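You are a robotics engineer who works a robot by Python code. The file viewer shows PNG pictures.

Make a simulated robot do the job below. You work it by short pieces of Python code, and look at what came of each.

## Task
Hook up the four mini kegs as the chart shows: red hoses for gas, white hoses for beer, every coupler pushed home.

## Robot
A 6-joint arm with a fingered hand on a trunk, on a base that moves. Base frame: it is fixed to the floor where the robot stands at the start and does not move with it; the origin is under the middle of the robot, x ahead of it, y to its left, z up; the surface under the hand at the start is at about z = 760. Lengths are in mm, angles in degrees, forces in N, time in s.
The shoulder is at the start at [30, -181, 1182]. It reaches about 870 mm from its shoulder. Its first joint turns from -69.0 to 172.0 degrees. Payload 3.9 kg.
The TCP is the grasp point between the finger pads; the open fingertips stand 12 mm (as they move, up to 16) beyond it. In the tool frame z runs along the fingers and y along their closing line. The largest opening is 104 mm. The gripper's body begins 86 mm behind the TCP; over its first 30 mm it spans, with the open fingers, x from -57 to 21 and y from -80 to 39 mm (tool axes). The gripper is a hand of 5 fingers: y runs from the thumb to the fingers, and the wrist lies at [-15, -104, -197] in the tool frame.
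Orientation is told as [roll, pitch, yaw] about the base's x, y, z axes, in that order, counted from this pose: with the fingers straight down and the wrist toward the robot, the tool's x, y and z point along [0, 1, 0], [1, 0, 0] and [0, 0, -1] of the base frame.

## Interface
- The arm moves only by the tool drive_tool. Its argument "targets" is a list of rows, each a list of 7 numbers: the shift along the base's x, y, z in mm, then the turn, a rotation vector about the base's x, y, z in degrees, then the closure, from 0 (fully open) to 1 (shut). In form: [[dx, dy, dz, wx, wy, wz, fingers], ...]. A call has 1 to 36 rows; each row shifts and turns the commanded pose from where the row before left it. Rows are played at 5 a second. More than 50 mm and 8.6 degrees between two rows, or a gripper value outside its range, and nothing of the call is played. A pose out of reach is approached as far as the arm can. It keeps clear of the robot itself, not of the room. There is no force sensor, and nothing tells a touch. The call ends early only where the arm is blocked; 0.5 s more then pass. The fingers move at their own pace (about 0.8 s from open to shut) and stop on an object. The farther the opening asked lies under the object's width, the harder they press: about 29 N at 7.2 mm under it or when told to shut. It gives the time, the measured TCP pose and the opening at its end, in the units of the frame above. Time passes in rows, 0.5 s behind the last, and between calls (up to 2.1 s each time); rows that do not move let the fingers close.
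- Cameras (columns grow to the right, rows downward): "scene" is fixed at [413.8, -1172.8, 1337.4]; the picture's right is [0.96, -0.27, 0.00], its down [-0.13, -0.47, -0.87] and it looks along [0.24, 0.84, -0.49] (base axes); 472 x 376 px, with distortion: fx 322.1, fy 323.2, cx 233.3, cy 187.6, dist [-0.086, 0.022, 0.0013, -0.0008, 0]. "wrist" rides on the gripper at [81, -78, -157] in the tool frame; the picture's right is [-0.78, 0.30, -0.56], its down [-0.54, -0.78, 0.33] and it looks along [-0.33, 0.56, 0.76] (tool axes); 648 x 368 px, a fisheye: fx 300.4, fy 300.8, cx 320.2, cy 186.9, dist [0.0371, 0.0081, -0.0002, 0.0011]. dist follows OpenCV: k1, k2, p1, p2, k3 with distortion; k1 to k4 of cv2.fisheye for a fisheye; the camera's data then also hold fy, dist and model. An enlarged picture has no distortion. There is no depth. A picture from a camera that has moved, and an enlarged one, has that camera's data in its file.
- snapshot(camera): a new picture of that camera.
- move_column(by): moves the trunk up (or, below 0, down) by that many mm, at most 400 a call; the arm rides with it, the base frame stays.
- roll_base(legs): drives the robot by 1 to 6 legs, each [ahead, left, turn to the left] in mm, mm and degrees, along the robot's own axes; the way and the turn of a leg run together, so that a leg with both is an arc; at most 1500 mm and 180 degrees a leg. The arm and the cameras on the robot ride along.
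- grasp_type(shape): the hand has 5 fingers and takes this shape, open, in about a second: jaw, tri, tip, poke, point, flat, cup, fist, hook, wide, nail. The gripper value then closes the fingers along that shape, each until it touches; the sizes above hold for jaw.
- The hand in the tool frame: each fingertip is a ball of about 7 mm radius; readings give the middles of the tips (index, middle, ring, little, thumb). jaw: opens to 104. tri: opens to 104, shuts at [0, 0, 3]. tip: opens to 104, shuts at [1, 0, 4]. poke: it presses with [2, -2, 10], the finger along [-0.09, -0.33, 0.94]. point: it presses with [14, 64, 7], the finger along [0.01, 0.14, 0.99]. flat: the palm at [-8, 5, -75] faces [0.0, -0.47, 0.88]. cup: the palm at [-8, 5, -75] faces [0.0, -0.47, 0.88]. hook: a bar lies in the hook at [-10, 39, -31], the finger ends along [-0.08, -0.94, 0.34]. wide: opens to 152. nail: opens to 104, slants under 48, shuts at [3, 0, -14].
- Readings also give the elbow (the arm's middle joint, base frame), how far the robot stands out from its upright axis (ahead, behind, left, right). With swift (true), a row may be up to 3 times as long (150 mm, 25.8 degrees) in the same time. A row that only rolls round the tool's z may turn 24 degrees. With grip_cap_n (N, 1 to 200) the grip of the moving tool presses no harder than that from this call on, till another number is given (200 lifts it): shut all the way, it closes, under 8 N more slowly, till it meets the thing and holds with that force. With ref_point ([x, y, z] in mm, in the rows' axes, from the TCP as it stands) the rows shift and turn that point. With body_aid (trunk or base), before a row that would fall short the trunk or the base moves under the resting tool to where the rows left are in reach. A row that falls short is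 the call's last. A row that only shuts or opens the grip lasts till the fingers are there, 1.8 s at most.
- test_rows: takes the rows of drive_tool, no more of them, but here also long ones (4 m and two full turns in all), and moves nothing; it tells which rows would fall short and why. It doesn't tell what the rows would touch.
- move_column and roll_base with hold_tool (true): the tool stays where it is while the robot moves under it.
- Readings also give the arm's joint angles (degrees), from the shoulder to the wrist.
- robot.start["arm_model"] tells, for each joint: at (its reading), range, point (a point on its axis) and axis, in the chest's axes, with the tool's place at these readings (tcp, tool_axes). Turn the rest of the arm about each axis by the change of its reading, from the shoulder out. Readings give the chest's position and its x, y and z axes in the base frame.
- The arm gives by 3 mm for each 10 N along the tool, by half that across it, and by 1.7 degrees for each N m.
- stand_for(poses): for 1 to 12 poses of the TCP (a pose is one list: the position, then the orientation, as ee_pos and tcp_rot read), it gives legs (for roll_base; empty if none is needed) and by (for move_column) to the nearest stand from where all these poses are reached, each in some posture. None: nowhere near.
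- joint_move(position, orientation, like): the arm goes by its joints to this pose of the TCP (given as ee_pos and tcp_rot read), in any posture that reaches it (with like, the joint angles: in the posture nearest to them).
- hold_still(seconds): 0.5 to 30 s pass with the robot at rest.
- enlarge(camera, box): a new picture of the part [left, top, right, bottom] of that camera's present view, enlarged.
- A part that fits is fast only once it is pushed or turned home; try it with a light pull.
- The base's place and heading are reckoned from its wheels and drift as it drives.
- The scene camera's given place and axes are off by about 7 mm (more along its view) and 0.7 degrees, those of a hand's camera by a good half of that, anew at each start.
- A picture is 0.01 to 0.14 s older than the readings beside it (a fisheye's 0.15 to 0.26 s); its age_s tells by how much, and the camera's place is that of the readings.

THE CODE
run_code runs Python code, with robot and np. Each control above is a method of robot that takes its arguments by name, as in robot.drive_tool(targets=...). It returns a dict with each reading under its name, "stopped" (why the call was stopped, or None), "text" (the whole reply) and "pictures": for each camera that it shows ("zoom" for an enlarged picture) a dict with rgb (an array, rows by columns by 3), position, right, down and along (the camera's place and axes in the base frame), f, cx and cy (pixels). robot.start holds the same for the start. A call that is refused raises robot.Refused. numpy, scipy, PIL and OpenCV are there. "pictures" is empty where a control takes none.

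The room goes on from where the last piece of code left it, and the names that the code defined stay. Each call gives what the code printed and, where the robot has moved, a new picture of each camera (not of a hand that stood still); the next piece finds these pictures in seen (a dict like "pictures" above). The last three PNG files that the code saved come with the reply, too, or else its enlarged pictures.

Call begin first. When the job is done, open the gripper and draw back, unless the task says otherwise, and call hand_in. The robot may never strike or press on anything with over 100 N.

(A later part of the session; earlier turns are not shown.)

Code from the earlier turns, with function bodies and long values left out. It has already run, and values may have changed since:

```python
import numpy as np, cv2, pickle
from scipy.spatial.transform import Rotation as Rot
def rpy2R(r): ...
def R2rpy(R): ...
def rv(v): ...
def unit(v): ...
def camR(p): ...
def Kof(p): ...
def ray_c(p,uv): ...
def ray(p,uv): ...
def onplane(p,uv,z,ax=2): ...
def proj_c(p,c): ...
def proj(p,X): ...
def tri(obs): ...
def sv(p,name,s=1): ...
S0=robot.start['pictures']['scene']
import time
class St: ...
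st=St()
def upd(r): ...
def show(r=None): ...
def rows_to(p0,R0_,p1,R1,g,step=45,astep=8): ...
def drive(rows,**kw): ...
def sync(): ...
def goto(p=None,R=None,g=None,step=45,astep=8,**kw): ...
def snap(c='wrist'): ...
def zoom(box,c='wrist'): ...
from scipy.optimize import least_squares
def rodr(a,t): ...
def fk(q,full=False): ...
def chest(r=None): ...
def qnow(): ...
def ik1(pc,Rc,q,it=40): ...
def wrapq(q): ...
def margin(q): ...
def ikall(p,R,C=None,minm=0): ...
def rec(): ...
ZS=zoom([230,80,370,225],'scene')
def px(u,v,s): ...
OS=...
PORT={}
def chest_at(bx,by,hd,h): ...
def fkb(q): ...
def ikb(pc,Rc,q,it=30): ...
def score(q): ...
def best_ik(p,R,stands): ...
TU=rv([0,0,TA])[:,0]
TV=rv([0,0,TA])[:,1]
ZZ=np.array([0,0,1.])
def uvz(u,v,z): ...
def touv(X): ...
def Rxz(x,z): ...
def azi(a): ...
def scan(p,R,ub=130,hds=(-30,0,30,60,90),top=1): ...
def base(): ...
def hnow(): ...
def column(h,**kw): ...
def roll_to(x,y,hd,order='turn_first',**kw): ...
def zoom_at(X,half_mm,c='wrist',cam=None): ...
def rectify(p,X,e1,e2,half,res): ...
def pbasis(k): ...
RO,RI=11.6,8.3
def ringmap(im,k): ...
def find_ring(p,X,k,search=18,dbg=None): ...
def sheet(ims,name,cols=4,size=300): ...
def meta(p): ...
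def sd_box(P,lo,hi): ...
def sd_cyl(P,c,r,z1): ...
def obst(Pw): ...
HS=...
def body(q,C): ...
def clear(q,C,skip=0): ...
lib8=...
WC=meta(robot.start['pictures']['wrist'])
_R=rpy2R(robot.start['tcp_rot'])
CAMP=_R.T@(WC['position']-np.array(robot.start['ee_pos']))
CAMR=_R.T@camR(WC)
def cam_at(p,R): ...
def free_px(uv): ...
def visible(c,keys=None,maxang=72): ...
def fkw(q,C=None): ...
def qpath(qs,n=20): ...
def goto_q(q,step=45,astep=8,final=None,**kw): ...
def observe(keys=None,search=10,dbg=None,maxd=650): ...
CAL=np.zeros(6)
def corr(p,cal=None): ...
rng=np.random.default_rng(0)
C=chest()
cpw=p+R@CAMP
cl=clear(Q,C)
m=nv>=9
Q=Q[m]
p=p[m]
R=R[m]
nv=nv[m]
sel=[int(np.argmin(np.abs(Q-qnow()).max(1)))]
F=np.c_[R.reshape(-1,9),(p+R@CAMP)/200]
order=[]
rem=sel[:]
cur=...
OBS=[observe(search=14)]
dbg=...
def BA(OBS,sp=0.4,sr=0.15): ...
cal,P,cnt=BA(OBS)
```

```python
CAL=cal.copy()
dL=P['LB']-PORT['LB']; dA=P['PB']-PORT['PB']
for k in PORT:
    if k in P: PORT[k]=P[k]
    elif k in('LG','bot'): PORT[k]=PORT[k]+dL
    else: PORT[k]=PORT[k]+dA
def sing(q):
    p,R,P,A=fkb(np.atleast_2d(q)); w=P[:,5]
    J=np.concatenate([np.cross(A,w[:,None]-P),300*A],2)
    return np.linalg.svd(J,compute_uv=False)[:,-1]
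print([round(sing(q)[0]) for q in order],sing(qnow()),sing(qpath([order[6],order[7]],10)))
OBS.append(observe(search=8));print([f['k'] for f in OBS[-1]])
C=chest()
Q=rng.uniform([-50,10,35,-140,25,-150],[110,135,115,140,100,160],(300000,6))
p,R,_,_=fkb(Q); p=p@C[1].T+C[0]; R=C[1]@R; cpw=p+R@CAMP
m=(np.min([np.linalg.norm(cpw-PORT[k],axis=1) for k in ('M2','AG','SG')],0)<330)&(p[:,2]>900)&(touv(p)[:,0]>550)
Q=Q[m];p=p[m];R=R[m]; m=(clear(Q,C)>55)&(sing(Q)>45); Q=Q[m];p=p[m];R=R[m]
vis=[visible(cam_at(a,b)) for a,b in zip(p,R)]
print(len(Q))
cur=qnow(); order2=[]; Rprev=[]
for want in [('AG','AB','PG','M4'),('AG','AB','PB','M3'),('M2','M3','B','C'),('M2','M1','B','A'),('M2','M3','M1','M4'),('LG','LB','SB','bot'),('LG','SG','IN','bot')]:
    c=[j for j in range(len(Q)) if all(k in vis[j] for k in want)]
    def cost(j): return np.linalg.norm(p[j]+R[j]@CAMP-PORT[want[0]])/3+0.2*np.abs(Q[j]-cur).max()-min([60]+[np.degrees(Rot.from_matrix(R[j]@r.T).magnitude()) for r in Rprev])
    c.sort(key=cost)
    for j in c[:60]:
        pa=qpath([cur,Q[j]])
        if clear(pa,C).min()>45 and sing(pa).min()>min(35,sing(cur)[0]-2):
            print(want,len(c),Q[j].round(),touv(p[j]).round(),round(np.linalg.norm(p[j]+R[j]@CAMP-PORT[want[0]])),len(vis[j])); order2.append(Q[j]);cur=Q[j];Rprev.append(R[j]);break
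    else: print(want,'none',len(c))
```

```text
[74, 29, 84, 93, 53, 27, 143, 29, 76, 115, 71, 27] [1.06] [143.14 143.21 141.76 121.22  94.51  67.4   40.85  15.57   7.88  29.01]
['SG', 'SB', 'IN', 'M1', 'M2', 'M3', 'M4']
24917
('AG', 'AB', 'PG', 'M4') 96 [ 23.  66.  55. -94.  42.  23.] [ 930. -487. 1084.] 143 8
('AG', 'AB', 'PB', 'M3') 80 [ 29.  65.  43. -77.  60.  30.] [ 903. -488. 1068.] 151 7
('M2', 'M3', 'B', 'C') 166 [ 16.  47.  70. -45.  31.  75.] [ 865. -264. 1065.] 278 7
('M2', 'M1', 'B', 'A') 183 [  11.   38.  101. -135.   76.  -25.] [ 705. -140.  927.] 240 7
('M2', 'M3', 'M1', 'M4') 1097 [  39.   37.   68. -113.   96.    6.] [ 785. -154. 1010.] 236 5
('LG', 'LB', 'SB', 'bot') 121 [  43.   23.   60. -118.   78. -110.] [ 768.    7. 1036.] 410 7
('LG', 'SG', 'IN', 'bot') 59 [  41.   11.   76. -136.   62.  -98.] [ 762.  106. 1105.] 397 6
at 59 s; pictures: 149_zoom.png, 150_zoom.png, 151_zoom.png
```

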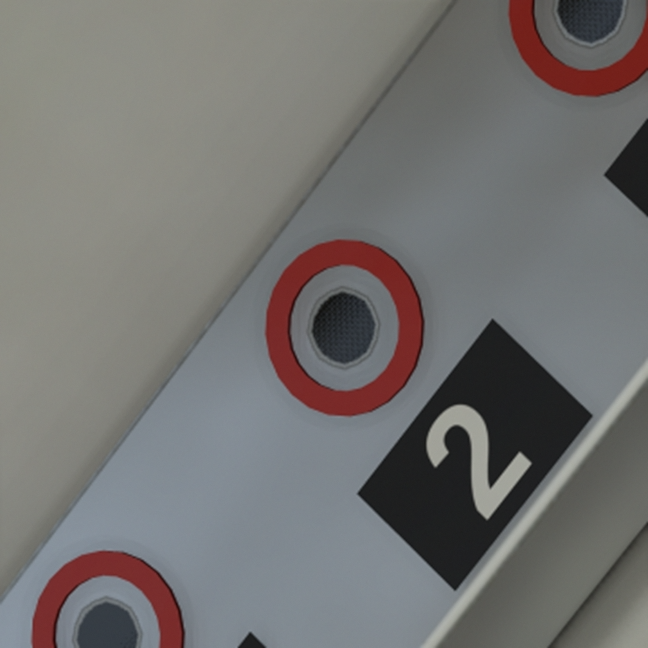

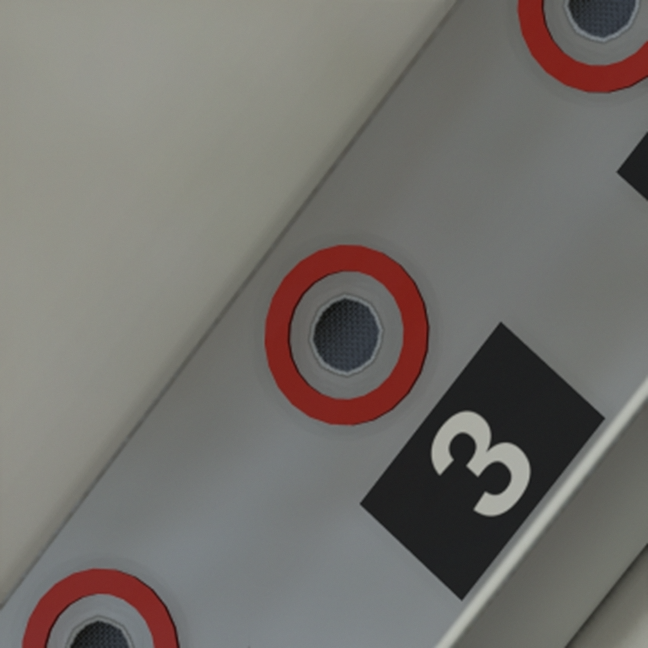

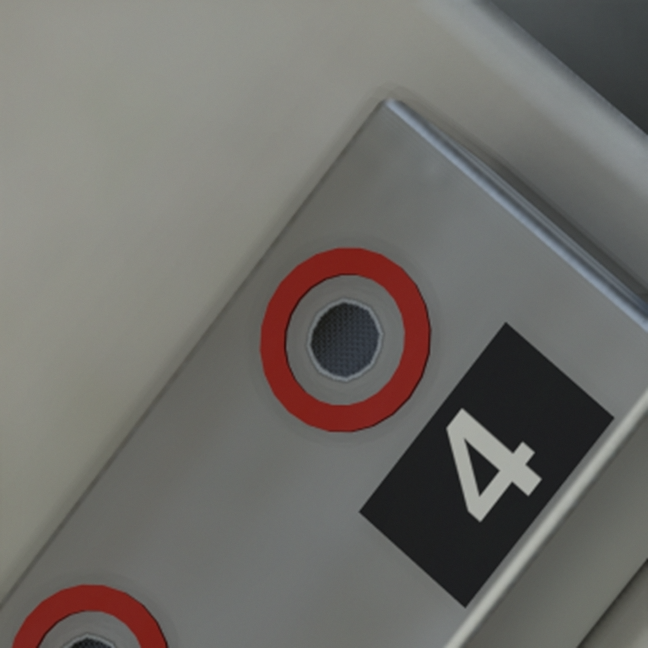

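```python
CZ=[]
cps={'r5n':np.array([733,-380,769.]),'w4f':None}
for q in order2:
    r=goto_q(q)
    print(q.round(),qnow(),hnow(),st.cp-st.p)
    if np.abs(q-qnow()).max()>12: print(r['text']);break
    upd(robot.hold_still(seconds=0.6))
    dbg=[];o=observe(search=12,dbg=dbg);OBS.append(o);print([f['k'] for f in o])
    c=snap()
    if free_px(proj(corr(c),cps['r5n'])): CZ.append((len(OBS)-1,zoom_at(cps['r5n'],45,cam=corr(c))))
sheet(dbg,'a.png')
cal,P,cnt=BA(OBS)
for k in P: print(k,cnt[k],touv(P[k]),P[k]-PORT[k])
if CZ: sheet([z['rgb'] for i,z in CZ],'b.png',cols=3,size=400)
```

```text
[ 23.  66.  55. -94.  42.  23.] [ 23.4  65.8  55.8 -94.8  42.7  24.1] 372.0 [-1.17 -1.8   0.01]
['M1', 'M2', 'M3', 'M4', 'PG', 'PB', 'AG', 'AB']
[ 29.  65.  43. -77.  60.  30.] [ 28.8  64.8  43.3 -77.2  60.   29.7] 372.0 [-0.73 -3.99  0.41]
['M2', 'M3', 'M4', 'PB', 'AG', 'AB']
[ 16.  47.  70. -45.  31.  75.] [ 15.4  47.5  69.5 -44.8  31.4  74.8] 372.0 [-1.06 -5.13 -0.27]
['IN', 'M1', 'M2', 'M3', 'A', 'B', 'C']
[  11.   38.  101. -135.   76.  -25.] [  10.7   38.2  100.6 -135.4   75.8  -25.1] 372.0 [-2.87 -3.05 -0.22]
['IN', 'M1', 'M2', 'M3', 'A', 'B', 'C']
[  39.   37.   68. -113.   96.    6.] [  39.    37.    67.6 -113.6   96.1    6.2] 372.0 [-2.28 -2.61 -0.51]
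['IN', 'M1', 'M2', 'M3', 'M4']
[  43.   23.   60. -118.   78. -110.] [  42.3   22.8   60.7 -117.7   77.4 -109.8] 372.0 [-1.72 -3.95 -0.96]
['bot', 'LG', 'LB', 'SG', 'SB', 'IN', 'M1', 'M2']
[  41.   11.   76. -136.   62.  -98.] [  40.8   11.    76.  -136.2   61.9  -98.2] 372.0 [-1.94 -4.29  0.44]
['bot', 'LG', 'SG', 'SB', 'IN', 'M1']
cal [-2.3   0.59 -2.71  0.16  0.12 -0.25] +- [0.33 0.31 0.43 0.06 0.06 0.06]
[[-0.1  -0.22 -0.11 -0.07  0.09 -0.17]
 [-0.55  0.03 -0.02 -0.04  0.04 -0.02]
 [-0.07 -0.06  1.45  0.12 -0.07  0.08]
 [ 0.35  0.49 -0.01 -0.11 -0.13 -0.05]
 [-0.22 -0.35  0.44  0.09 -0.03  0.08]
 [ 0.3   0.24 -0.88 -0.12  0.01  0.02]
 [ 0.38  0.57 -0.06 -0.07 -0.03  0.02]
 [ 0.43 -0.21 -0.37 -0.02  0.09 -0.09]
 [ 0.22  0.03  0.18 -0.02 -0.17  0.02]
 [ 0.42  0.62  0.86  0.01 -0.1  -0.01]
 [-0.14 -1.26 -0.31  0.03  0.09 -0.01]
 [-0.28 -0.37 -0.46  0.05  0.08  0.05]
 [-0.39  0.19 -0.26  0.04  0.08  0.06]
 [-0.77 -0.09  0.02  0.03  0.04  0.05]
 [ 0.17 -0.06  0.22  0.03 -0.06 -0.04]
 [-0.03  0.11  0.19 -0.01 -0.04 -0.02]] [0.35 0.43 0.53 0.07 0.08 0.06]
rms 0.026037009278516356
SG 7 [892.92  88.07 986.4 ] [-0.1  -0.61  0.28]
SB 9 [894.02  46.15 986.58] [-0.09 -0.52  0.25]
IN 13 [879.77 -68.08 946.32] [-0.04 -0.45  0.34]
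M1 15 [ 879.41 -122.08  946.36] [-0.05 -0.41  0.39]
M2 14 [ 879.04 -176.07  946.38] [-0.09 -0.37  0.44]
M3 13 [ 878.69 -230.08  946.4 ] [-0.1  -0.35  0.51]
M4 10 [ 878.32 -284.18  946.41] [-0.1  -0.26  0.52]
PG 5 [ 926.68 -392.95  986.6 ] [-0.35 -0.07  0.76]
A 4 [810.05 -76.82 842.25] [ 0.17 -0.44  0.22]
B 5 [ 809.62 -142.77  842.26] [ 0.15 -0.43  0.3 ]
C 5 [ 809.11 -208.76  842.38] [ 0.12 -0.37  0.39]
D 3 [ 808.65 -274.79  842.45] [ 0.13 -0.36  0.41]
PB 4 [ 926.72 -435.03  986.81] [-0.43  0.05  0.91]
LB 3 [875.95 199.24 986.56] [-0.09 -0.78  0.17]
AG 2 [ 835.42 -574.23  988.79] [-1.8   0.95  1.84]
AB 2 [ 836.19 -615.35  989.33] [-3.03  1.44  1.7 ]
bot 2 [1054.72  271.34 1018.84] [-1.43 -2.49 -1.53]
LG 2 [876.13 240.28 986.86] [-0.83 -4.56  1.59]
at 85 s; pictures: scene, wrist, a.png
```

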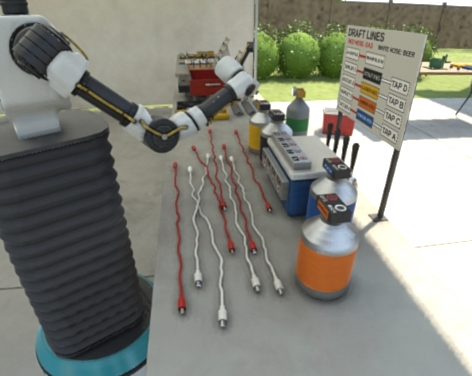

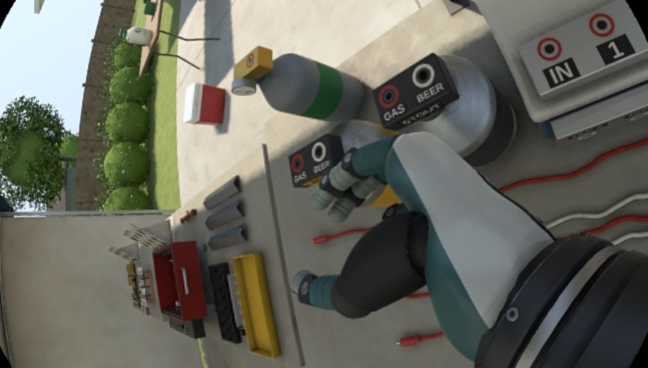

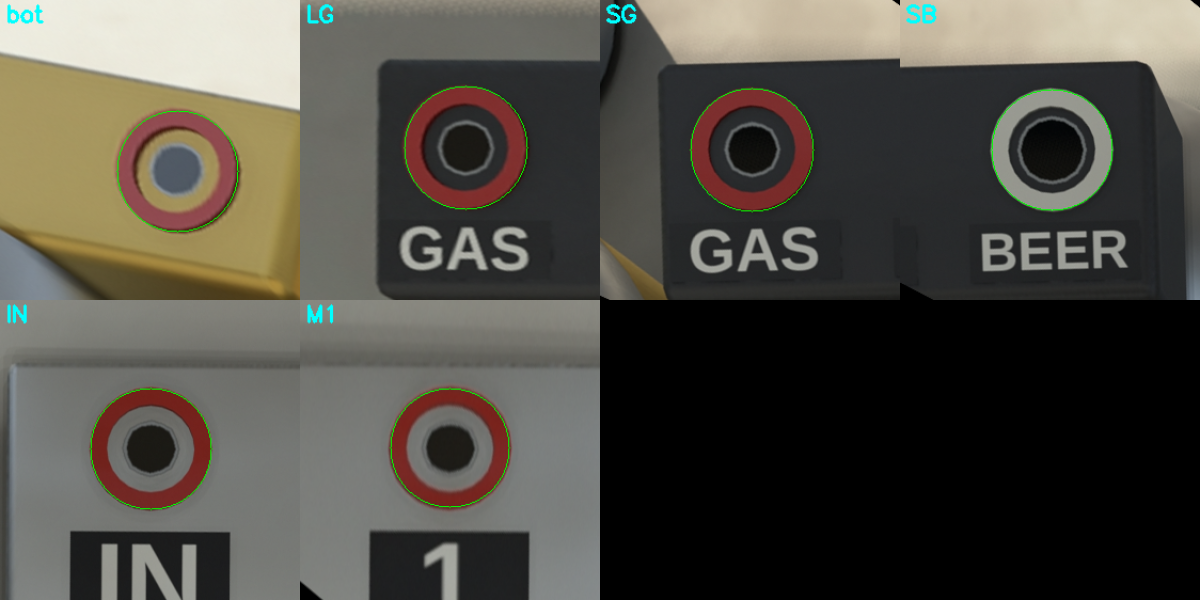

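```python
CAL=cal.copy()
for k in P: PORT[k]=P[k]
# scene camera: first from the hand-picked points
keys=[k for k in OS if k not in('AG','AB','bot')]
def fs(x): 
    c=corr(ZS,x); return np.r_[np.concatenate([(proj(c,PORT[k])-px(*OS[k],2.5))/0.4 for k in keys]),x[:3]/10,x[3:]/1]
s=least_squares(fs,np.zeros(6));SC=s.x;print(SC,np.abs(s.fun).max())
sc=snap('scene');dbg=[];SO=[]
for k in PORT:
    uv=proj(corr(sc,SC),PORT[k]); z=zoom([uv[0]-30,uv[1]-24,uv[0]+30,uv[1]+24],'scene')
    f=find_ring(corr(z,SC),PORT[k],k,search=8,dbg=dbg)
    if f: f['cam']=meta(z);f['d']=ray_c(z,f['uv'])[0];SO.append(f);print(k,f['Y']-PORT[k],round(f['rad'],2),round(f['rms'],2),f['n'],round(z['f']))
sheet(dbg,'a.png',cols=6,size=200)
```

```text
[-18.33   4.84 -21.4    0.02   0.01   0.45] 2.139510774871332
bot [ 0.48 -1.04  0.  ] 11.68 0.28 61 2422
LG [ 0.52 -0.4   0.  ] 12.67 0.19 83 2461
LB [0.98 0.8  0.  ] 12.46 0.32 90 2461
SG [0.59 0.37 0.  ] 12.48 0.16 78 2470
SB [0.68 0.7  0.  ] 12.03 0.26 90 2465
IN [0.43 0.44 0.  ] 11.37 0.13 89 2487
M1 [ 0.22 -0.19  0.  ] 11.32 0.12 90 2492
M2 [ 0.12 -0.27  0.  ] 11.29 0.07 90 2494
M3 [ 0.04 -0.65  0.  ] 11.3 0.05 90 2490
M4 [-0.02 -0.44  0.  ] 11.31 0.05 90 2487
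A [-0.12 -0.9   0.66] 11.64 0.22 77 2514
B [0.03 0.2  0.1 ] 11.63 0.24 90 2519
C [-0.09 -0.71  0.28] 11.49 0.15 86 2516
D [-0.07 -0.55  0.08] 11.52 0.18 88 2516
PG [-0.33 -0.58  0.  ] 12.24 0.18 90 2452
PB [-0.78 -0.98  0.  ] 11.81 0.13 90 2442
AG [-0.45 -3.35  0.  ] 11.91 0.14 90 2466
AB [-0.66 -4.62  0.  ] 11.57 0.05 90 2452
at 85 s; pictures: a.png
```

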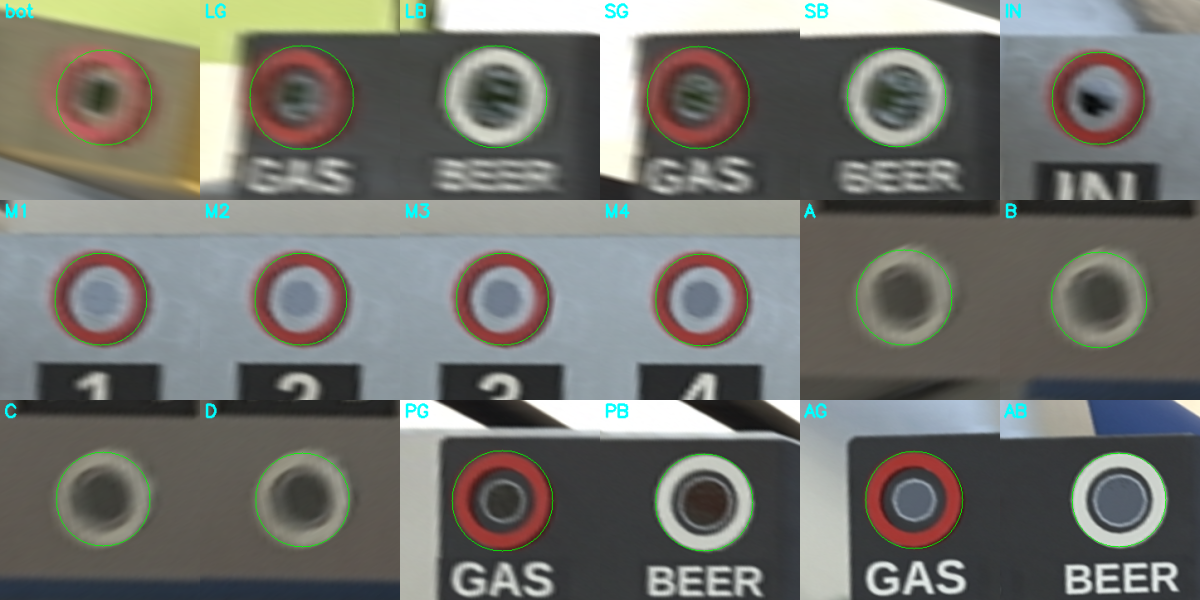

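```python
OB=[o for o in OBS if o]; keys=list(PORT); n=len(keys); m=len(OB); Ms=[camR(o[0]['cam']) for o in OB]
def res(x):
    cal=x[:6];P=dict(zip(keys,x[12:12+3*n].reshape(n,3)));E=x[12+3*n:].reshape(m,6);out=[]
    for o,e,M in zip(OB,E,Ms):
        c=o[0]['cam']['position']; tcp=c-M@CAMR.T@CAMP
        dR=rv(e[3:]); c=tcp+e[:3]+dR@(c-tcp+M@cal[:3]); Mt=dR@M@rv(cal[3:])
        for f in o: out.append(np.cross(Mt.T@(P[f['k']]-c),f['d'])/(0.4 if f['k']=='bot' else 0.08))
    c=corr(SO[0]['cam'],x[6:12]);M=camR(c)
    for f in SO: out.append(np.cross(M.T@(P[f['k']]-c['position']),f['d'])/(0.5 if f['k']=='bot' else 0.15))
    zk=np.array([P[k][2] for k in keys if len(k)==2 and k[1] in 'GB']); zm=np.array([P[k][2] for k in ('IN','M1','M2','M3','M4')])
    out+= [(zk-zk.mean())/0.05,(zm-zm.mean())/0.05,np.array([np.linalg.norm(P[a+'G']-P[a+'B'])-42 for a in 'LSPA'])/0.05]
    return np.r_[np.concatenate(out),(E/[.45,.45,.45,.1,.1,.1]).ravel()]
s=least_squares(res,np.r_[CAL,SC,np.array([PORT[k] for k in keys]).ravel(),np.zeros(6*m)],loss='soft_l1')
CAL=s.x[:6].copy();SC=s.x[6:12].copy();print(CAL,SC,np.sqrt(np.mean(s.fun**2)))
PORT=dict(zip(keys,s.x[12:12+3*n].reshape(n,3).copy()))
d=PORT['IN']-PORT['M4']; TA=np.degrees(np.arctan2(-d[0],d[1])); TO=np.zeros(3)
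lib9=r'''
def uvz(u,v,z): return TO+u*TU+v*TV+z*ZZ
def touv(X): return (np.array(X)-TO)@np.array([TU,TV,ZZ]).T
def setframe(ta,to):
    global TA,TO,TU,TV,PORT
    TA=ta;TO=np.array([to[0],to[1],0.]);TU=rv([0,0,TA])[:,0];TV=rv([0,0,TA])[:,1]
    PORT={k:uvz(*v) for k,v in WP.items()}
def scam(p):
    c=dict(p);Rt=rv([0,0,TA]);M=Rt@SCR;c.update(position=uvz(*SCP),right=M[:,0],down=M[:,1],along=M[:,2]);return c
'''
open('lib9.py','w').write(lib9); exec(lib9)
TU=rv([0,0,TA])[:,0];TV=rv([0,0,TA])[:,1]
WP={k:touv(v) for k,v in PORT.items()}
c=corr(sc,SC);SCP=touv(c['position']);SCR=rv([0,0,-TA])@camR(c)
setframe(TA,TO);print(TA,SCP)
for k in WP: print(k,WP[k])
print('edge',touv(onplane(scam(S0),[(146,370),(153,280),(165,130)],760)),'base',touv([*base()[:2],0]))
pickle.dump(dict(WP=WP,CAL=CAL,SCP=SCP,SCR=SCR),open('cal.pkl','wb'))
cam=corr(snap())
X=onplane(cam,(322,239),768.5);print(touv(X))
z=zoom_at(X,50,cam=cam);sv(z,'a.png')
zs=zoom([200,118,260,166],'scene');sv(zs,'b.png',2)
```

```text
[-2.48  0.59 -2.73  0.16  0.13 -0.22] [-19.61   4.54 -22.27  -0.01   0.07   0.36] 0.4881738610586529
-8.004358422084874 [  550.73 -1122.53  1344.4 ]
bot [1053.83  280.01 1018.46]
LG [874.86 247.68 986.49]
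LB [874.79 205.69 986.55]
SG [892.47  94.68 986.45]
SB [893.85  52.73 986.56]
IN [880.32 -61.68 946.29]
M1 [ 880.33 -115.7   946.3 ]
M2 [ 880.31 -169.73  946.3 ]
M3 [ 880.33 -223.78  946.29]
M4 [ 880.32 -277.87  946.29]
A [810.71 -70.73 842.02]
B [ 810.67 -136.78  842.07]
C [ 810.68 -202.77  842.01]
D [ 810.69 -268.85  841.99]
PG [ 929.31 -386.3   986.5 ]
PB [ 929.68 -428.31  986.54]
AG [ 841.18 -567.86  986.51]
AB [ 842.67 -609.84  986.52]
edge [[ 433.52 -759.9   760.  ]
 [ 431.23 -526.56  760.  ]
 [ 411.82  587.93  760.  ]] base [ 118.67 -154.48    0.  ]
[786.89 460.68 768.5 ]
at 85 s; pictures: a.png, b.png
```

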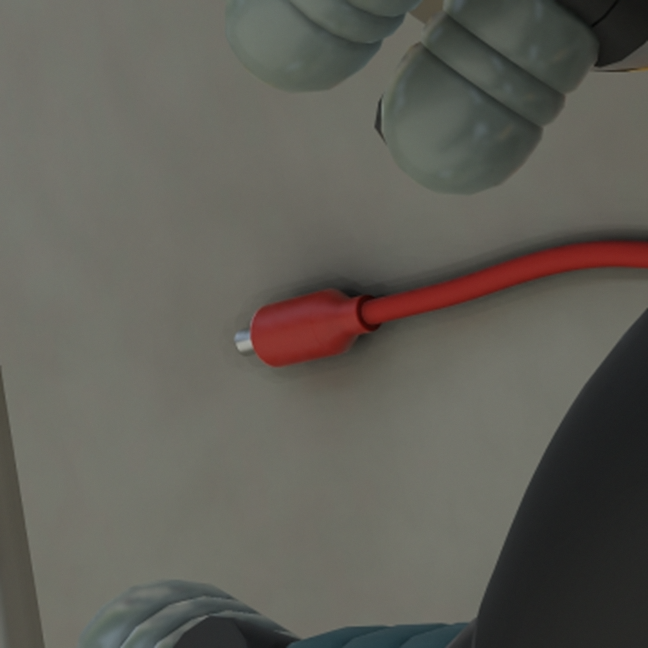

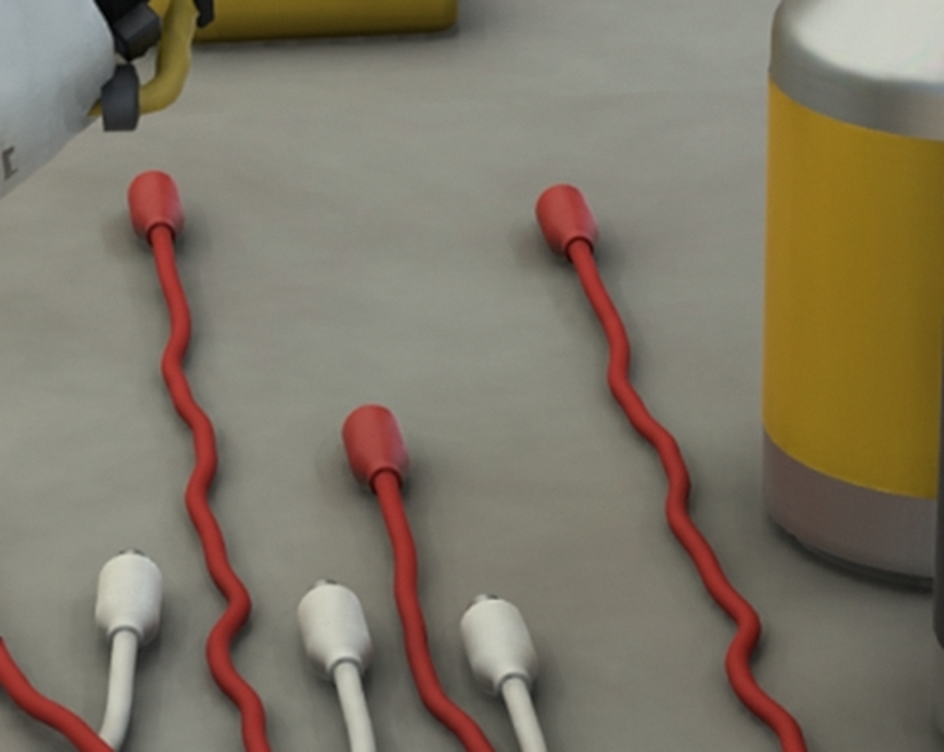

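```python
TABU=428
lib10=r'''
def Rgrasp(d,a=15,roll=0):
    d=unit([d[0],d[1],0]); c,s=np.cos(np.radians(a)),np.sin(np.radians(a))
    return rv(d*roll)@Rxz(c*d+s*ZZ,-c*ZZ+s*d)
def Rport(k,psi,a=15):
    c,s=np.cos(np.radians(a)),np.sin(np.radians(a))
    if len(k)==1: d=TU; e=rv(TU*psi)@(-ZZ)
    else: d=-ZZ; e=azi(psi)
    return Rxz(c*d-s*e,c*e+s*d)
def pdir(k): return TU if len(k)==1 else -ZZ
def Cst(s): return chest_at(*uvz(s[0],s[1],0)[:2],TA+s[2],s[3])
def stand_now():
    b=base(); t=touv([b[0],b[1],0]); return (t[0],t[1],b[2]-TA,hnow())
SD=np.array([[40,30,70,0,-50,0],[40,30,70,90,50,0],[40,30,70,-90,50,0],[40,30,70,0,50,0],[-20,90,70,0,50,90],[20,80,70,-90,-50,0],[20,80,70,90,-60,0],[0,90,80,-130,70,0],[-20,80,70,0,-60,0]],float)
def selfclear(q):
    p,R,P,A=fkb(q); H=p[:,None]+np.einsum('nij,kj->nki',R,HS[:,:3]); X=np.concatenate([H,P[:,3:5]],1); r=np.r_[HS[:,3],55,55]
    return (sd_box(X,[-120,-130,-500],[170,130,350])-r).min(1)
def sols(poses,stands,smin=8,singmin=35,cmin=15,skip=9):
    # IK solutions that hold along the list of poses; -> list of (score,stand,Q)
    C=[Cst(s) for s in stands]; cp=np.array([c[0] for c in C]);cR=np.array([c[1] for c in C])
    idx=np.where(np.linalg.norm(cp-poses[0][0],axis=1)<1080)[0]
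    q=np.tile(SD,(len(idx),1)); idx=np.repeat(idx,len(SD)); sc=np.full(len(idx),99.); Qs=np.zeros((len(idx),0,6))
    for i,(p,R) in enumerate(poses):
        if not len(idx): return []
        q1,e=ikb(np.einsum('nji,nj->ni',cR[idx],np.array(p)-cp[idx]),cR[idx].transpose(0,2,1)@R,q,30 if i==0 else 12)
        sg=sing(q1); s=score(q1); m=(e<1)&(s>smin)&(sg>singmin)&(selfclear(q1)>20)
        if i: m&=np.abs(q1-q).max(1)<70
        sc=np.minimum(sc,np.minimum(s,sg/2.5))[m]; q=q1[m]; idx=idx[m]; Qs=np.concatenate([Qs[m],q[:,None]],1)
        if i==0:
            _,u=np.unique(np.c_[idx,(q/4).round()],axis=0,return_index=True); sc,q,idx,Qs=sc[u],q[u],idx[u],Qs[u]
    out=[]
    for s,i,Q in zip(sc,idx,Qs):
        c=clear(Q,C[i],skip=skip).min()
        if c>cmin: out.append((float(s),tuple(stands[i]),Q,float(c)))
    out.sort(key=lambda t:-t[0]); return out
def grid(v0,v1,hds=(0,15,30,45,60,75,90),hs=(48,128,208,288,368,440),us=(125,),dv=100):
    return [(u,int(v),hd,h) for u in us for v in np.arange(v0,v1+1,dv) for hd in hds for h in hs]
def pr(L,n=8):
    for s,t,Q,c in L[:n]: print(round(s),tuple(int(round(x)) for x in t),Q[0].round(),Q[-1].round(),round(c))
def qok(qs,C,cmin=25,smin=25,skip=0):
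    pa=qpath(qs,25); sg=sing(pa); return clear(pa,C,skip).min(),sg.min(),selfclear(pa).min()
'''
open('lib10.py','w').write(lib10); exec(lib10)
t=time.time()
G=grid(-200,900)
g=uvz(787,460,772);Rg=Rgrasp(TV)
A=sols([(g,Rg),(g+[0,0,150],Rg)],G);print(len(A));pr(A,12)
Bs={}
for psi in (-20,0,20,40):
    Rp=Rport('bot',psi);Bs[psi]=sols([(PORT['bot']+[0,0,15],Rp),(PORT['bot']+[0,0,120],Rp)],G);print(psi,len(Bs[psi]));pr(Bs[psi],5)
print(time.time()-t)
pairs=[]
for psi,B in Bs.items():
    for a in A:
        for b in B:
            if a[1][:3]==b[1][:3] and a[2][0][4]*b[2][0][4]>0: pairs.append((min(a[0],b[0]),psi,a,b))
pairs.sort(key=lambda t:-t[0])
for s,psi,a,b in pairs[:12]: print(round(s),psi,a[1],b[1],a[2][1].round(),b[2][1].round(),round(sing(qpath([a[2][1],b[2][1]])).min()))
```

```text
102
37 (125, 800, 15, 288) [ 26.  40.  70.  49. -59.   5.] [ 31.  50.  86.  53. -75.  17.] 29
36 (125, 600, 30, 368) [ 10.  31.  79.  26. -49.  31.] [  9.  45. 100.  34. -68.  44.] 29
35 (125, 500, 45, 440) [  2.  30.  70.  14. -37.  50.] [ -8.  48.  99.  23. -56.  65.] 29
34 (125, 300, 60, 368) [  5.  29.  81.   2. -56.  70.] [  5.  44. 104.  15. -77.  75.] 29
32 (125, 700, 15, 288) [ 26.  29.  80.  33. -64.  14.] [ 34.  36.  94.  38. -83.  23.] 29
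30 (125, 600, 30, 440) [ 14.  25.  60.  27. -38.  22.] [  8.  37.  91.  29. -60.  37.] 29
29 (125, 300, 60, 440) [  9.  24.  63.  -4. -42.  70.] [  4.  36.  93.   8. -68.  71.] 29
29 (125, 200, 75, 440) [  7.  30.  59.  -5. -43.  85.] [ -3.  46.  91.  11. -68.  89.] 29
28 (125, 700, 15, 368) [ 27.  23.  61.  33. -51.   5.] [ 28.  30.  85.  34. -73.  17.] 29
28 (125, 0, 90, 288) [ 20.  43.  66.   7. -67.  87.] [ 22.  56.  84.  19. -86.  87.] 29
28 (125, 400, 45, 368) [ 10.  23.  81.   5. -54.  52.] [ 13.  33. 103.  14. -78.  55.] 29
28 (125, 800, 15, 208) [ 25.  52.  88.  55. -65.  18.] [ 39.  59.  94.  61. -82.  24.] 29
-20 0
0 0
20 0
40 0
13.583115100860596
at 85 s; pictures: none, as the robot has not moved
```

```python
def obst2(q,C):
    X,r=body(q,C); return {k:(round(float((v-r).min())),int((v-r)[0].argmin())) for k,v in obst(X).items()}
G=grid(0,900)
for psi in (-40,-20,0,20,40):
    Rp=Rport('bot',psi);Bs[psi]=sols([(PORT['bot']+[0,0,18],Rp),(PORT['bot']+[0,0,120],Rp)],G,cmin=-100);print(psi,len(Bs[psi]));pr(Bs[psi],5)
    if Bs[psi]: print(obst2(Bs[psi][0][2][0],Cst(Bs[psi][0][1])))
```

```text
-40 63
37 (125, 400, 45, 208) [ 50.  49.  71.  -2. -49. -43.] [ 68.  46.  67.  -1. -58. -58.] 20
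33 (125, 400, 45, 128) [ 64.  54.  77.   6. -60. -51.] [ 90.  45.  66.  -1. -67. -69.] 20
31 (125, 200, 60, 208) [ 53.  47.  65. -18. -55. -33.] [ 71.  44.  61. -18. -60. -47.] 20
30 (125, 300, 45, 128) [ 75.  36.  71. -11. -62. -54.] [ 94.  32.  60. -15. -65. -65.] 20
30 (125, 200, 60, 128) [ 68.  51.  71. -11. -65. -44.] [ 92.  44.  60. -18. -66. -59.] 20
{'table': (125, 21), 'L': (35, 15), 'S': (158, 18), 'P': (609, 20), 'A': (746, 21), 'bot': (-4, 0), 'cooler': (281, 20), 'handles': (296, 2), 'chart': (147, 2)}
-20 82
40 (125, 300, 45, 208) [ 52.  45.  75.  18. -46. -63.] [ 69.  43.  72.  18. -57. -73.] -16
37 (125, 300, 45, 128) [ 66.  50.  82.  23. -58. -66.] [ 90.  43.  71.  17. -69. -79.] -16
35 (125, 300, 45, 288) [ 44.  40.  65.  12. -33. -62.] [ 55.  41.  68.  16. -46. -69.] -16
33 (125, 200, 45, 128) [ 76.  33.  74.   6. -59. -69.] [ 95.  29.  63.   3. -65. -77.] -16
32 (125, 200, 45, 208) [ 63.  30.  66.   2. -45. -65.] [ 77.  29.  62.   2. -54. -72.] -16
{'table': (120, 21), 'L': (-16, 15), 'S': (98, 18), 'P': (539, 21), 'A': (668, 21), 'bot': (-4, 0), 'cooler': (216, 19), 'handles': (286, 13), 'chart': (142, 2)}
0 53
35 (125, 200, 45, 208) [ 60.  41.  70.  41. -47. -90.] [ 76.  38.  65.  37. -58. -93.] -16
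34 (125, 200, 45, 128) [ 74.  44.  76.  41. -59. -86.] [ 95.  38.  64.  34. -69. -93.] -16
30 (125, 100, 60, 208) [ 49.  55.  73.  37. -41. -73.] [ 69.  51.  68.  34. -55. -82.] -16
29 (125, 300, 45, 208) [ 49.  57.  74.  61. -43. -91.] [ 69.  53.  69.  53. -59. -95.] -16
29 (125, 200, 45, 288) [  53.   37.   60.   45.  -36. -100.] [ 63.  37.  61.  40. -47. -96.] -16
{'table': (136, 21), 'L': (-16, 15), 'S': (50, 18), 'P': (477, 19), 'A': (608, 21), 'bot': (-4, 0), 'cooler': (160, 19), 'handles': (221, 17), 'chart': (136, 5)}
20 14
22 (125, 100, 60, 208) [  55.   62.   62.   81.  -48. -113.] [  78.   57.   55.   65.  -63. -112.] 6
21 (125, 100, 60, 208) [-35. 115.  61.  68.  30. -26.] [-27. 117.  51.  42.  32.   2.] 6
19 (125, 100, 60, 288) [  50.   56.   51.   86.  -43. -128.] [  62.   56.   53.   73.  -53. -117.] 6
15 (125, 200, 60, 288) [  33.   71.   53.  114.  -41. -137.] [  45.   73.   57.   98.  -49. -121.] 6
15 (125, 200, 45, 208) [  71.   47.   53.   75.  -59. -124.] [  89.   43.   45.   63.  -68. -122.] 6
{'table': (184, 21), 'L': (18, 15), 'S': (6, 15), 'P': (399, 20), 'A': (524, 21), 'bot': (-4, 0), 'cooler': (111, 19), 'handles': (151, 17), 'chart': (111, 13)}
40 0
at 85 s; pictures: none, as the robot has not moved
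```

```python
lib11=r'''
def q7(q): return [float(q[0]),float(q[1]),0.]+[float(x) for x in q[2:]]
def jmove(q):
    p,R=fkw(q); r=upd(robot.joint_move(position=[float(x) for x in p],orientation=[float(x) for x in R2rpy(R)],like=q7(q)));sync();return r
def travel_clear(s,q=None,s0=None):
    q=qnow() if q is None else q; s0=s0 or stand_now(); out={}
    for order in ('turn_first','move_first'):
        mid=(s0[0],s0[1],s[2],s0[3]) if order=='turn_first' else (s[0],s[1],s0[2],s0[3])
        pa=np.vstack([np.linspace(s0,mid,15),np.linspace(mid,(*s[:3],s0[3]),15)])
        out[order]=min(clear(q,Cst(x))[0] for x in pa)
    return out
def travel(s,cmin=30,order=None):
    c=travel_clear(s); order=order or max(c,key=c.get)
    assert c[order]>cmin,c
    b=uvz(s[0],s[1],0); r=roll_to(b[0],b[1],TA+s[2],order); print('stand',np.round(stand_now()),order,round(c[order])); return r
def localize(obs,sp=0.45,sr=0.1,ps=8,pa=1.0,verbose=True):
    # fit the table frame to ring sightings (one or more views taken at this stand)
    obs=[o for o in obs if o]; m=len(obs); b=np.array([*base()[:2],0]); bt=touv(b); Ms=[camR(o[0]['cam']) for o in obs]
    def fr(x): return TA+x[2], b+[x[0],x[1],0]-rv([0,0,TA+x[2]])@bt
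    def res(x):
        ta,to=fr(x); Rt=rv([0,0,ta]); E=x[3:].reshape(m,6); out=[]
        for o,e,M in zip(obs,E,Ms):
            c=o[0]['cam']['position']; tcp=c-M@CAMR.T@CAMP
            dR=rv(e[3:]); c=tcp+e[:3]+dR@(c-tcp+M@CAL[:3]); Mt=dR@M@rv(CAL[3:])
            for f in o: out.append(np.cross(Mt.T@(to+Rt@WP[f['k']]-c),f['d'])/(0.6 if f['k']=='bot' else 0.2))
        return np.r_[np.concatenate(out),(E/[sp,sp,sp,sr,sr,sr]).ravel(),x[:2]/ps,x[2]/pa]
    s=least_squares(res,np.zeros(3+6*m),loss='soft_l1'); ta,to=fr(s.x); old=PORT[obs[0][0]['k']]; setframe(ta,to)
    if verbose: print('loc',[[f['k'] for f in o] for o in obs],'shift',PORT[obs[0][0]['k']]-old,'dyaw',round(s.x[2],2),'maxres',round(np.abs(s.fun).max(),1))
'''
open('lib11.py','w').write(lib11); exec(lib11)
column(440)
qc=np.array([5,50,105,10,-70,60.])
print(qnow(),touv(fkw(qc)[0]),clear(qc,chest()),travel_clear((125,400,45,440),qc))
qm=np.array([15,40,105,-100,40,-90.])
print(qok([qnow(),qm],chest()),touv(fkw(qm)[0]),qok([qm,qc],chest()),qok([qnow(),qc],chest()))
```

```text
[  40.2   10.8   74.3 -135.9   61.1  -99.1] [ 807.87 -372.4  1069.28] [103.35] {'turn_first': np.float64(66.32984351405355), 'move_first': np.float64(69.13279196392371)}
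(np.float64(149.19187624404998), np.float64(94.13701323500926), np.float64(178.83276977592405)) [ 675.36  -41.03 1249.8 ] (np.float64(103.35471966195378), np.float64(4.517634914486543), np.float64(214.22322129977567)) (np.float64(103.35471966195378), np.float64(0.8083883372592902), np.float64(178.8289679324268))
at 86 s; pictures: scene, wrist
```

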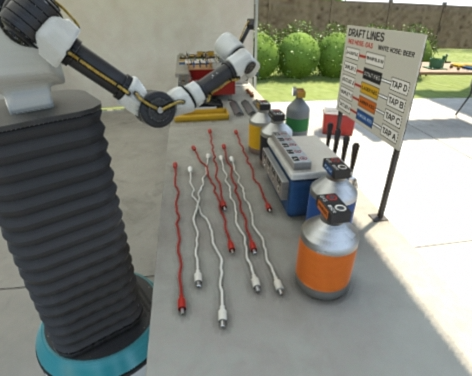

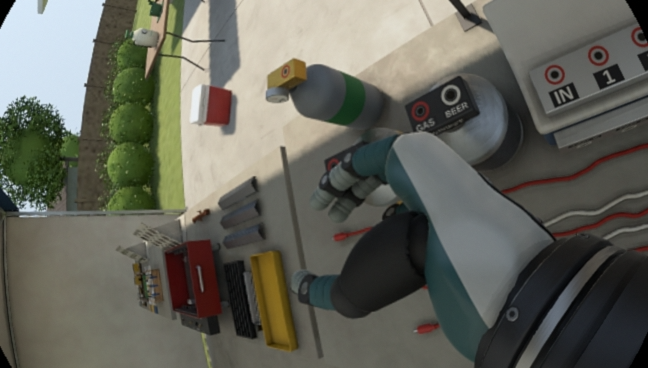

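```python
qc=np.array([10,50,110,10,-65,60.]);print(touv(fkw(qc)[0]),qok([qnow(),qc],chest()))
r=jmove(qc);show()
r=travel((115,400,45,440));show()
```

```text
[ 824.55 -319.83 1148.63] (np.float64(149.19187624404998), np.float64(3.8935461125230035), np.float64(179.65811490972033))
{'clock': 90.4, 'ee_pos': [770.2, -431.1, 1148.8], 'tcp_rot': [13.5, -25.8, -19.3], 'finger_gap': 41.6, 'joint angles': [10.8, 48.6, 0.0, 111.0, 9.0, -66.5, 58.8], 'robot x, y, heading': [96.0, -169.5, 21.0]}
stand [121. 412.  44. 440.] move_first 150
{'clock': 94.7, 'ee_pos': [892.8, 305.8, 1149.3], 'tcp_rot': [13.5, -25.8, -4.3], 'finger_gap': 41.6, 'joint angles': [10.9, 48.5, 0.0, 110.9, 9.1, -66.6, 58.7], 'robot x, y, heading': [176.9, 391.4, 36.4]}
at 95 s; pictures: scene, wrist
```

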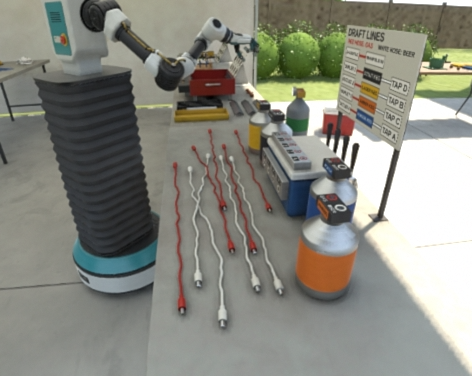

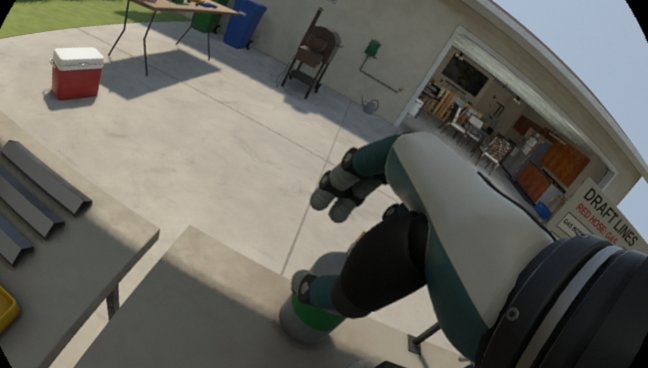

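```python
lib12=r'''
def find_view(want,dmax=380,cmin=60,N=120000,avoid=(),spread=70,extra=None,zmin=900,wd=0.15):
    C=chest(); q0=qnow()
    Q=q0+rng.uniform(-1,1,(N,6))*np.array([.6,.6,.6,1,.7,1.6])*spread
    Q=Q[(score(Q)>10)&(Q[:,4]*q0[4]>0)]
    p,R,_,_=fkb(Q); p=p@C[1].T+C[0]; R=C[1]@R; cw=p+R@CAMP; M=R@CAMR
    m=p[:,2]>zmin
    for k in want:
        X=PORT[k] if isinstance(k,str) else k; d=X-cw; n=np.linalg.norm(d,axis=1); c=np.einsum('nji,nj->ni',M,d)
        uv=proj_c(WC,c); ax=pdir(k) if isinstance(k,str) else -ZZ
        m&=(d@ax/n>0.45)&(c[:,2]>0.3*n)&free_px(uv)&free_px(uv+[18,18])&free_px(uv-[18,18])
    X0=PORT[want[0]] if isinstance(want[0],str) else want[0]; dist=np.linalg.norm(cw-X0,axis=1); m&=dist<dmax
    for a in avoid: m&=np.linalg.norm(cw-a,axis=1)>120
    Q=Q[m];dist=dist[m]
    if not len(Q): return None
    o=np.argsort(np.linalg.norm((Q-q0)*[1,1,1,.7,.7,.4],axis=1)+wd*dist)[:300]; Q=Q[o]
    Q=Q[(clear(Q,C)>cmin)&(sing(Q)>45)]
    c0=clear(q0,C)[0]
    for q in Q:
        c,s,sc=qok([q0,q],C)
        if c>min(cmin-15,c0-3) and s>min(35,sing(q0)[0]-2) and sc>20: return q
def settle(): upd(robot.hold_still(seconds=0.6))
def move_to(p,R,g=None,n=1,**kw):
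    sync(); r=goto(p,R,g,**kw)
    for i in range(n):
        e=np.array(p)-st.p; w=Rot.from_matrix(R@st.R.T).as_rotvec(degrees=True)
        if np.linalg.norm(e)>1.2 or np.linalg.norm(w)>0.6:
            if np.linalg.norm(e)>15: break
            sync(); r=goto(p,R)
    return r
'''
open('lib12.py','w').write(lib12); exec(lib12)
q=find_view(['LG','LB','bot','SG'],spread=80);print(q,touv(fkw(q)[0]))
goto_q(q);settle();dbg=[];o1=observe(search=22,dbg=dbg);localize([o1],ps=20)
sheet(dbg,'a.png')
```

```text
[  6.09  64.28  88.6    8.94 -89.73  66.24] [ 873.74  155.49 1108.1 ]
loc [['bot', 'LG', 'LB', 'SG']] shift [-1.62 -8.77  0.  ] dyaw -0.58 maxres 0.6
at 97 s; pictures: scene, wrist, a.png
```

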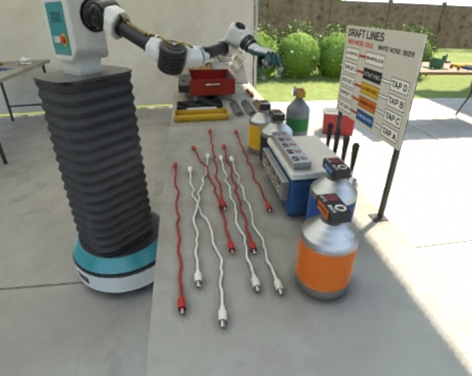

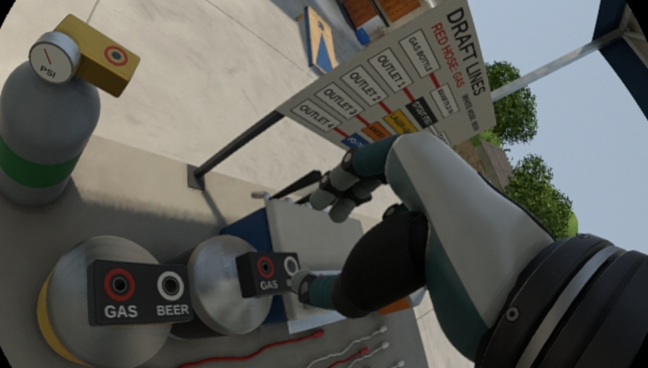

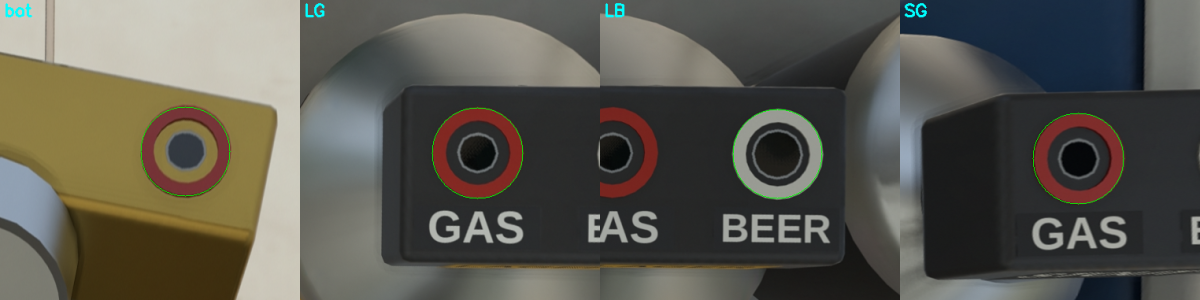

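```python
c1=corr(snap()); zb1=corr(zoom([20,5,150,110]));sv(zb1,'a.png')
q=find_view(['bot','LG','LB'],spread=90,avoid=[c1['position']],wd=0.4);print(q,touv(fkw(q)[0]))
goto_q(q);settle();dbg=[];o2=observe(search=8,dbg=dbg);localize([o1,o2])
c2=corr(snap());zb2=corr(zoom_at(PORT['bot']+20*TV-15*TU,60,cam=c2));sv(zb2,'b.png')
fb=[f for o in (o1,o2) for f in o if f['k']=='bot'];X,e=tri([(corr(f['cam']),f['uv']) for f in fb]);print(touv(X),e,touv(c1['position']),touv(c2['position']))
uv=proj(scam(S0),c2['position']);print(uv)
sv(zoom([uv[0]-35,uv[1]-28,uv[0]+45,uv[1]+36],'scene'),'c.png',2)
```

```text
[  51.14   51.03   51.18   11.31 -104.     60.46] [ 887.82  193.64 1114.39]
loc [['bot', 'LG', 'LB', 'SG'], ['bot', 'LG', 'LB']] shift [0.09 0.13 0.  ] dyaw -0.01 maxres 0.8
[1052.78  279.92 1019.33] [0.03, 0.03] [ 836.21  321.14 1205.99] [ 952.41  268.6  1283.64]
[283.53  26.48]
Traceback (most recent call last):
  File "code26", line 8, in <module>
    sv(zoom([uv[0]-35,uv[1]-28,uv[0]+45,uv[1]+36],'scene'),'c.png',2)
       ~~~~^^^^^^^^^^^^^^^^^^^^^^^^^^^^^^^^^^^^^^^^^^^^^^^
Refused: -2 is not a number from 0 to 376
at 100 s; pictures: scene, wrist, a.png, b.png
```

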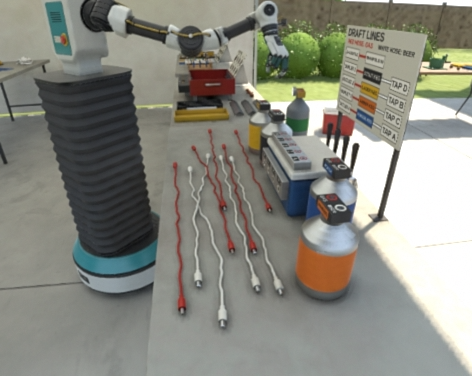

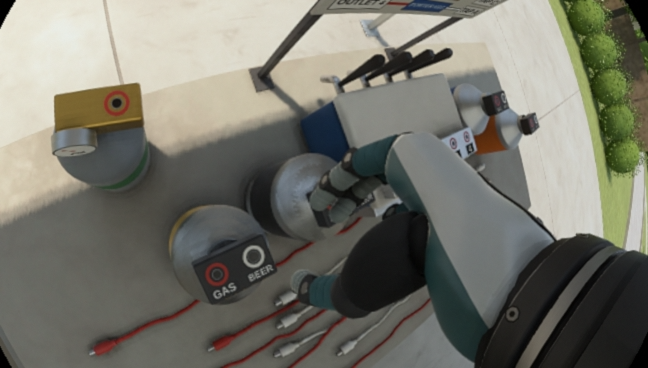

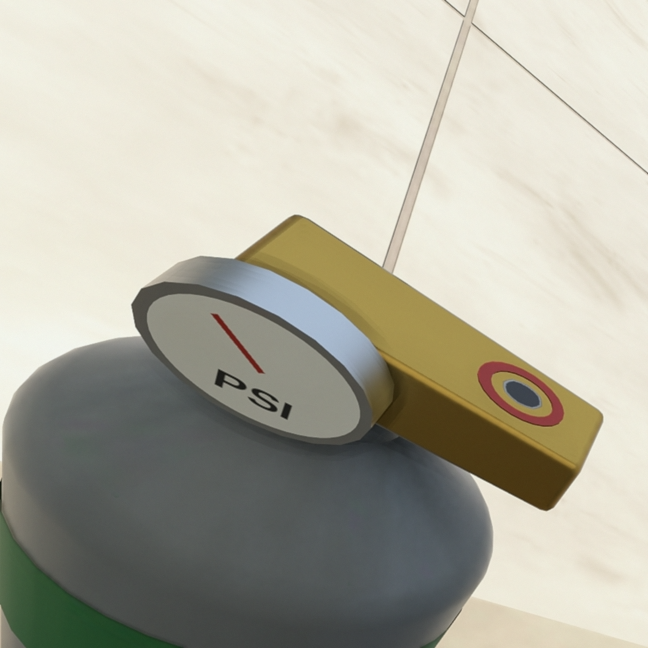

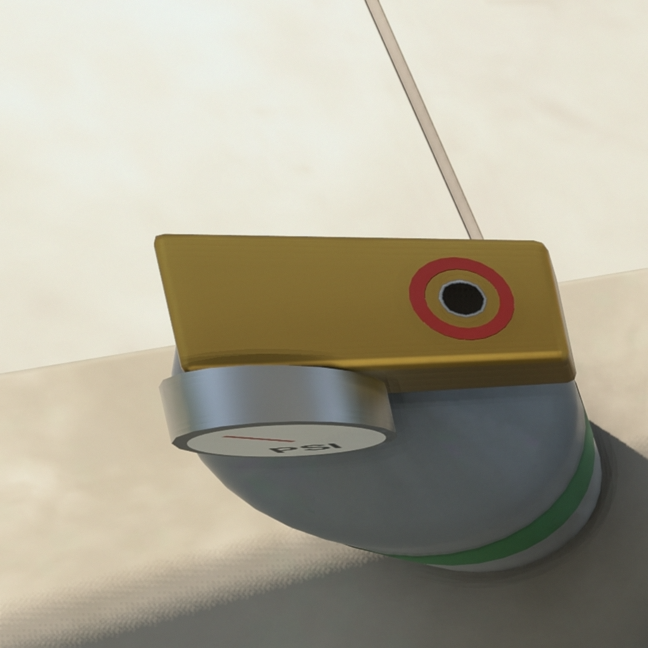

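```python
sv(zoom([245,0,315,70],'scene'),'c.png',2)
WP['bot']=np.mean([touv(onplane(corr(f['cam']),f['uv'],1018.5)) for f in fb],0);print(WP['bot']);setframe(TA,TO)
X=onplane(c2,(103,347),768.5);print(touv(X))
CZ=[corr(zoom_at(X,45,cam=c2))]
sv(CZ[0],'a.png')
Rg=Rgrasp(TV)
S=[(*stand_now()[:3],h) for h in (288,330,368,400,440)]
L=sols([(X+[0,0,150],Rg),(X+[0,0,3],Rg)],S);pr(L)
```

```text
[1053.42  279.85 1018.5 ]
[787.68 468.14 768.5 ]
31 (120, 411, 45, 330) [ 15.  37. 106.  18. -82.  57.] [ 10.  26.  87.   8. -60.  53.] 29
28 (120, 411, 45, 368) [ 13.  33. 101.  15. -77.  55.] [ 11.  23.  79.   6. -53.  52.] 29
27 (120, 411, 45, 288) [ 19.  42. 111.  23. -88.  60.] [ 11.  30.  96.  11. -67.  55.] 29
26 (120, 411, 45, 400) [ 12.  31.  97.  12. -72.  54.] [ 12.  21.  72.   4. -47.  51.] 29
24 (120, 411, 45, 440) [ 10.  28.  91.  10. -66.  53.] [ 14.  19.  61.   2. -39.  50.] 29
15 (120, 411, 45, 288) [  20.   62.   98. -137.   75. -124.] [  11.   49.   87. -149.   59. -128.] 29
12 (120, 411, 45, 330) [  16.   57.   94. -142.   71. -126.] [  11.   43.   80. -152.   54. -132.] 29
10 (120, 411, 45, 368) [  14.   52.   91. -145.   68. -128.] [  11.   39.   72. -154.   48. -136.] 29
at 100 s; pictures: c.png, a.png
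```

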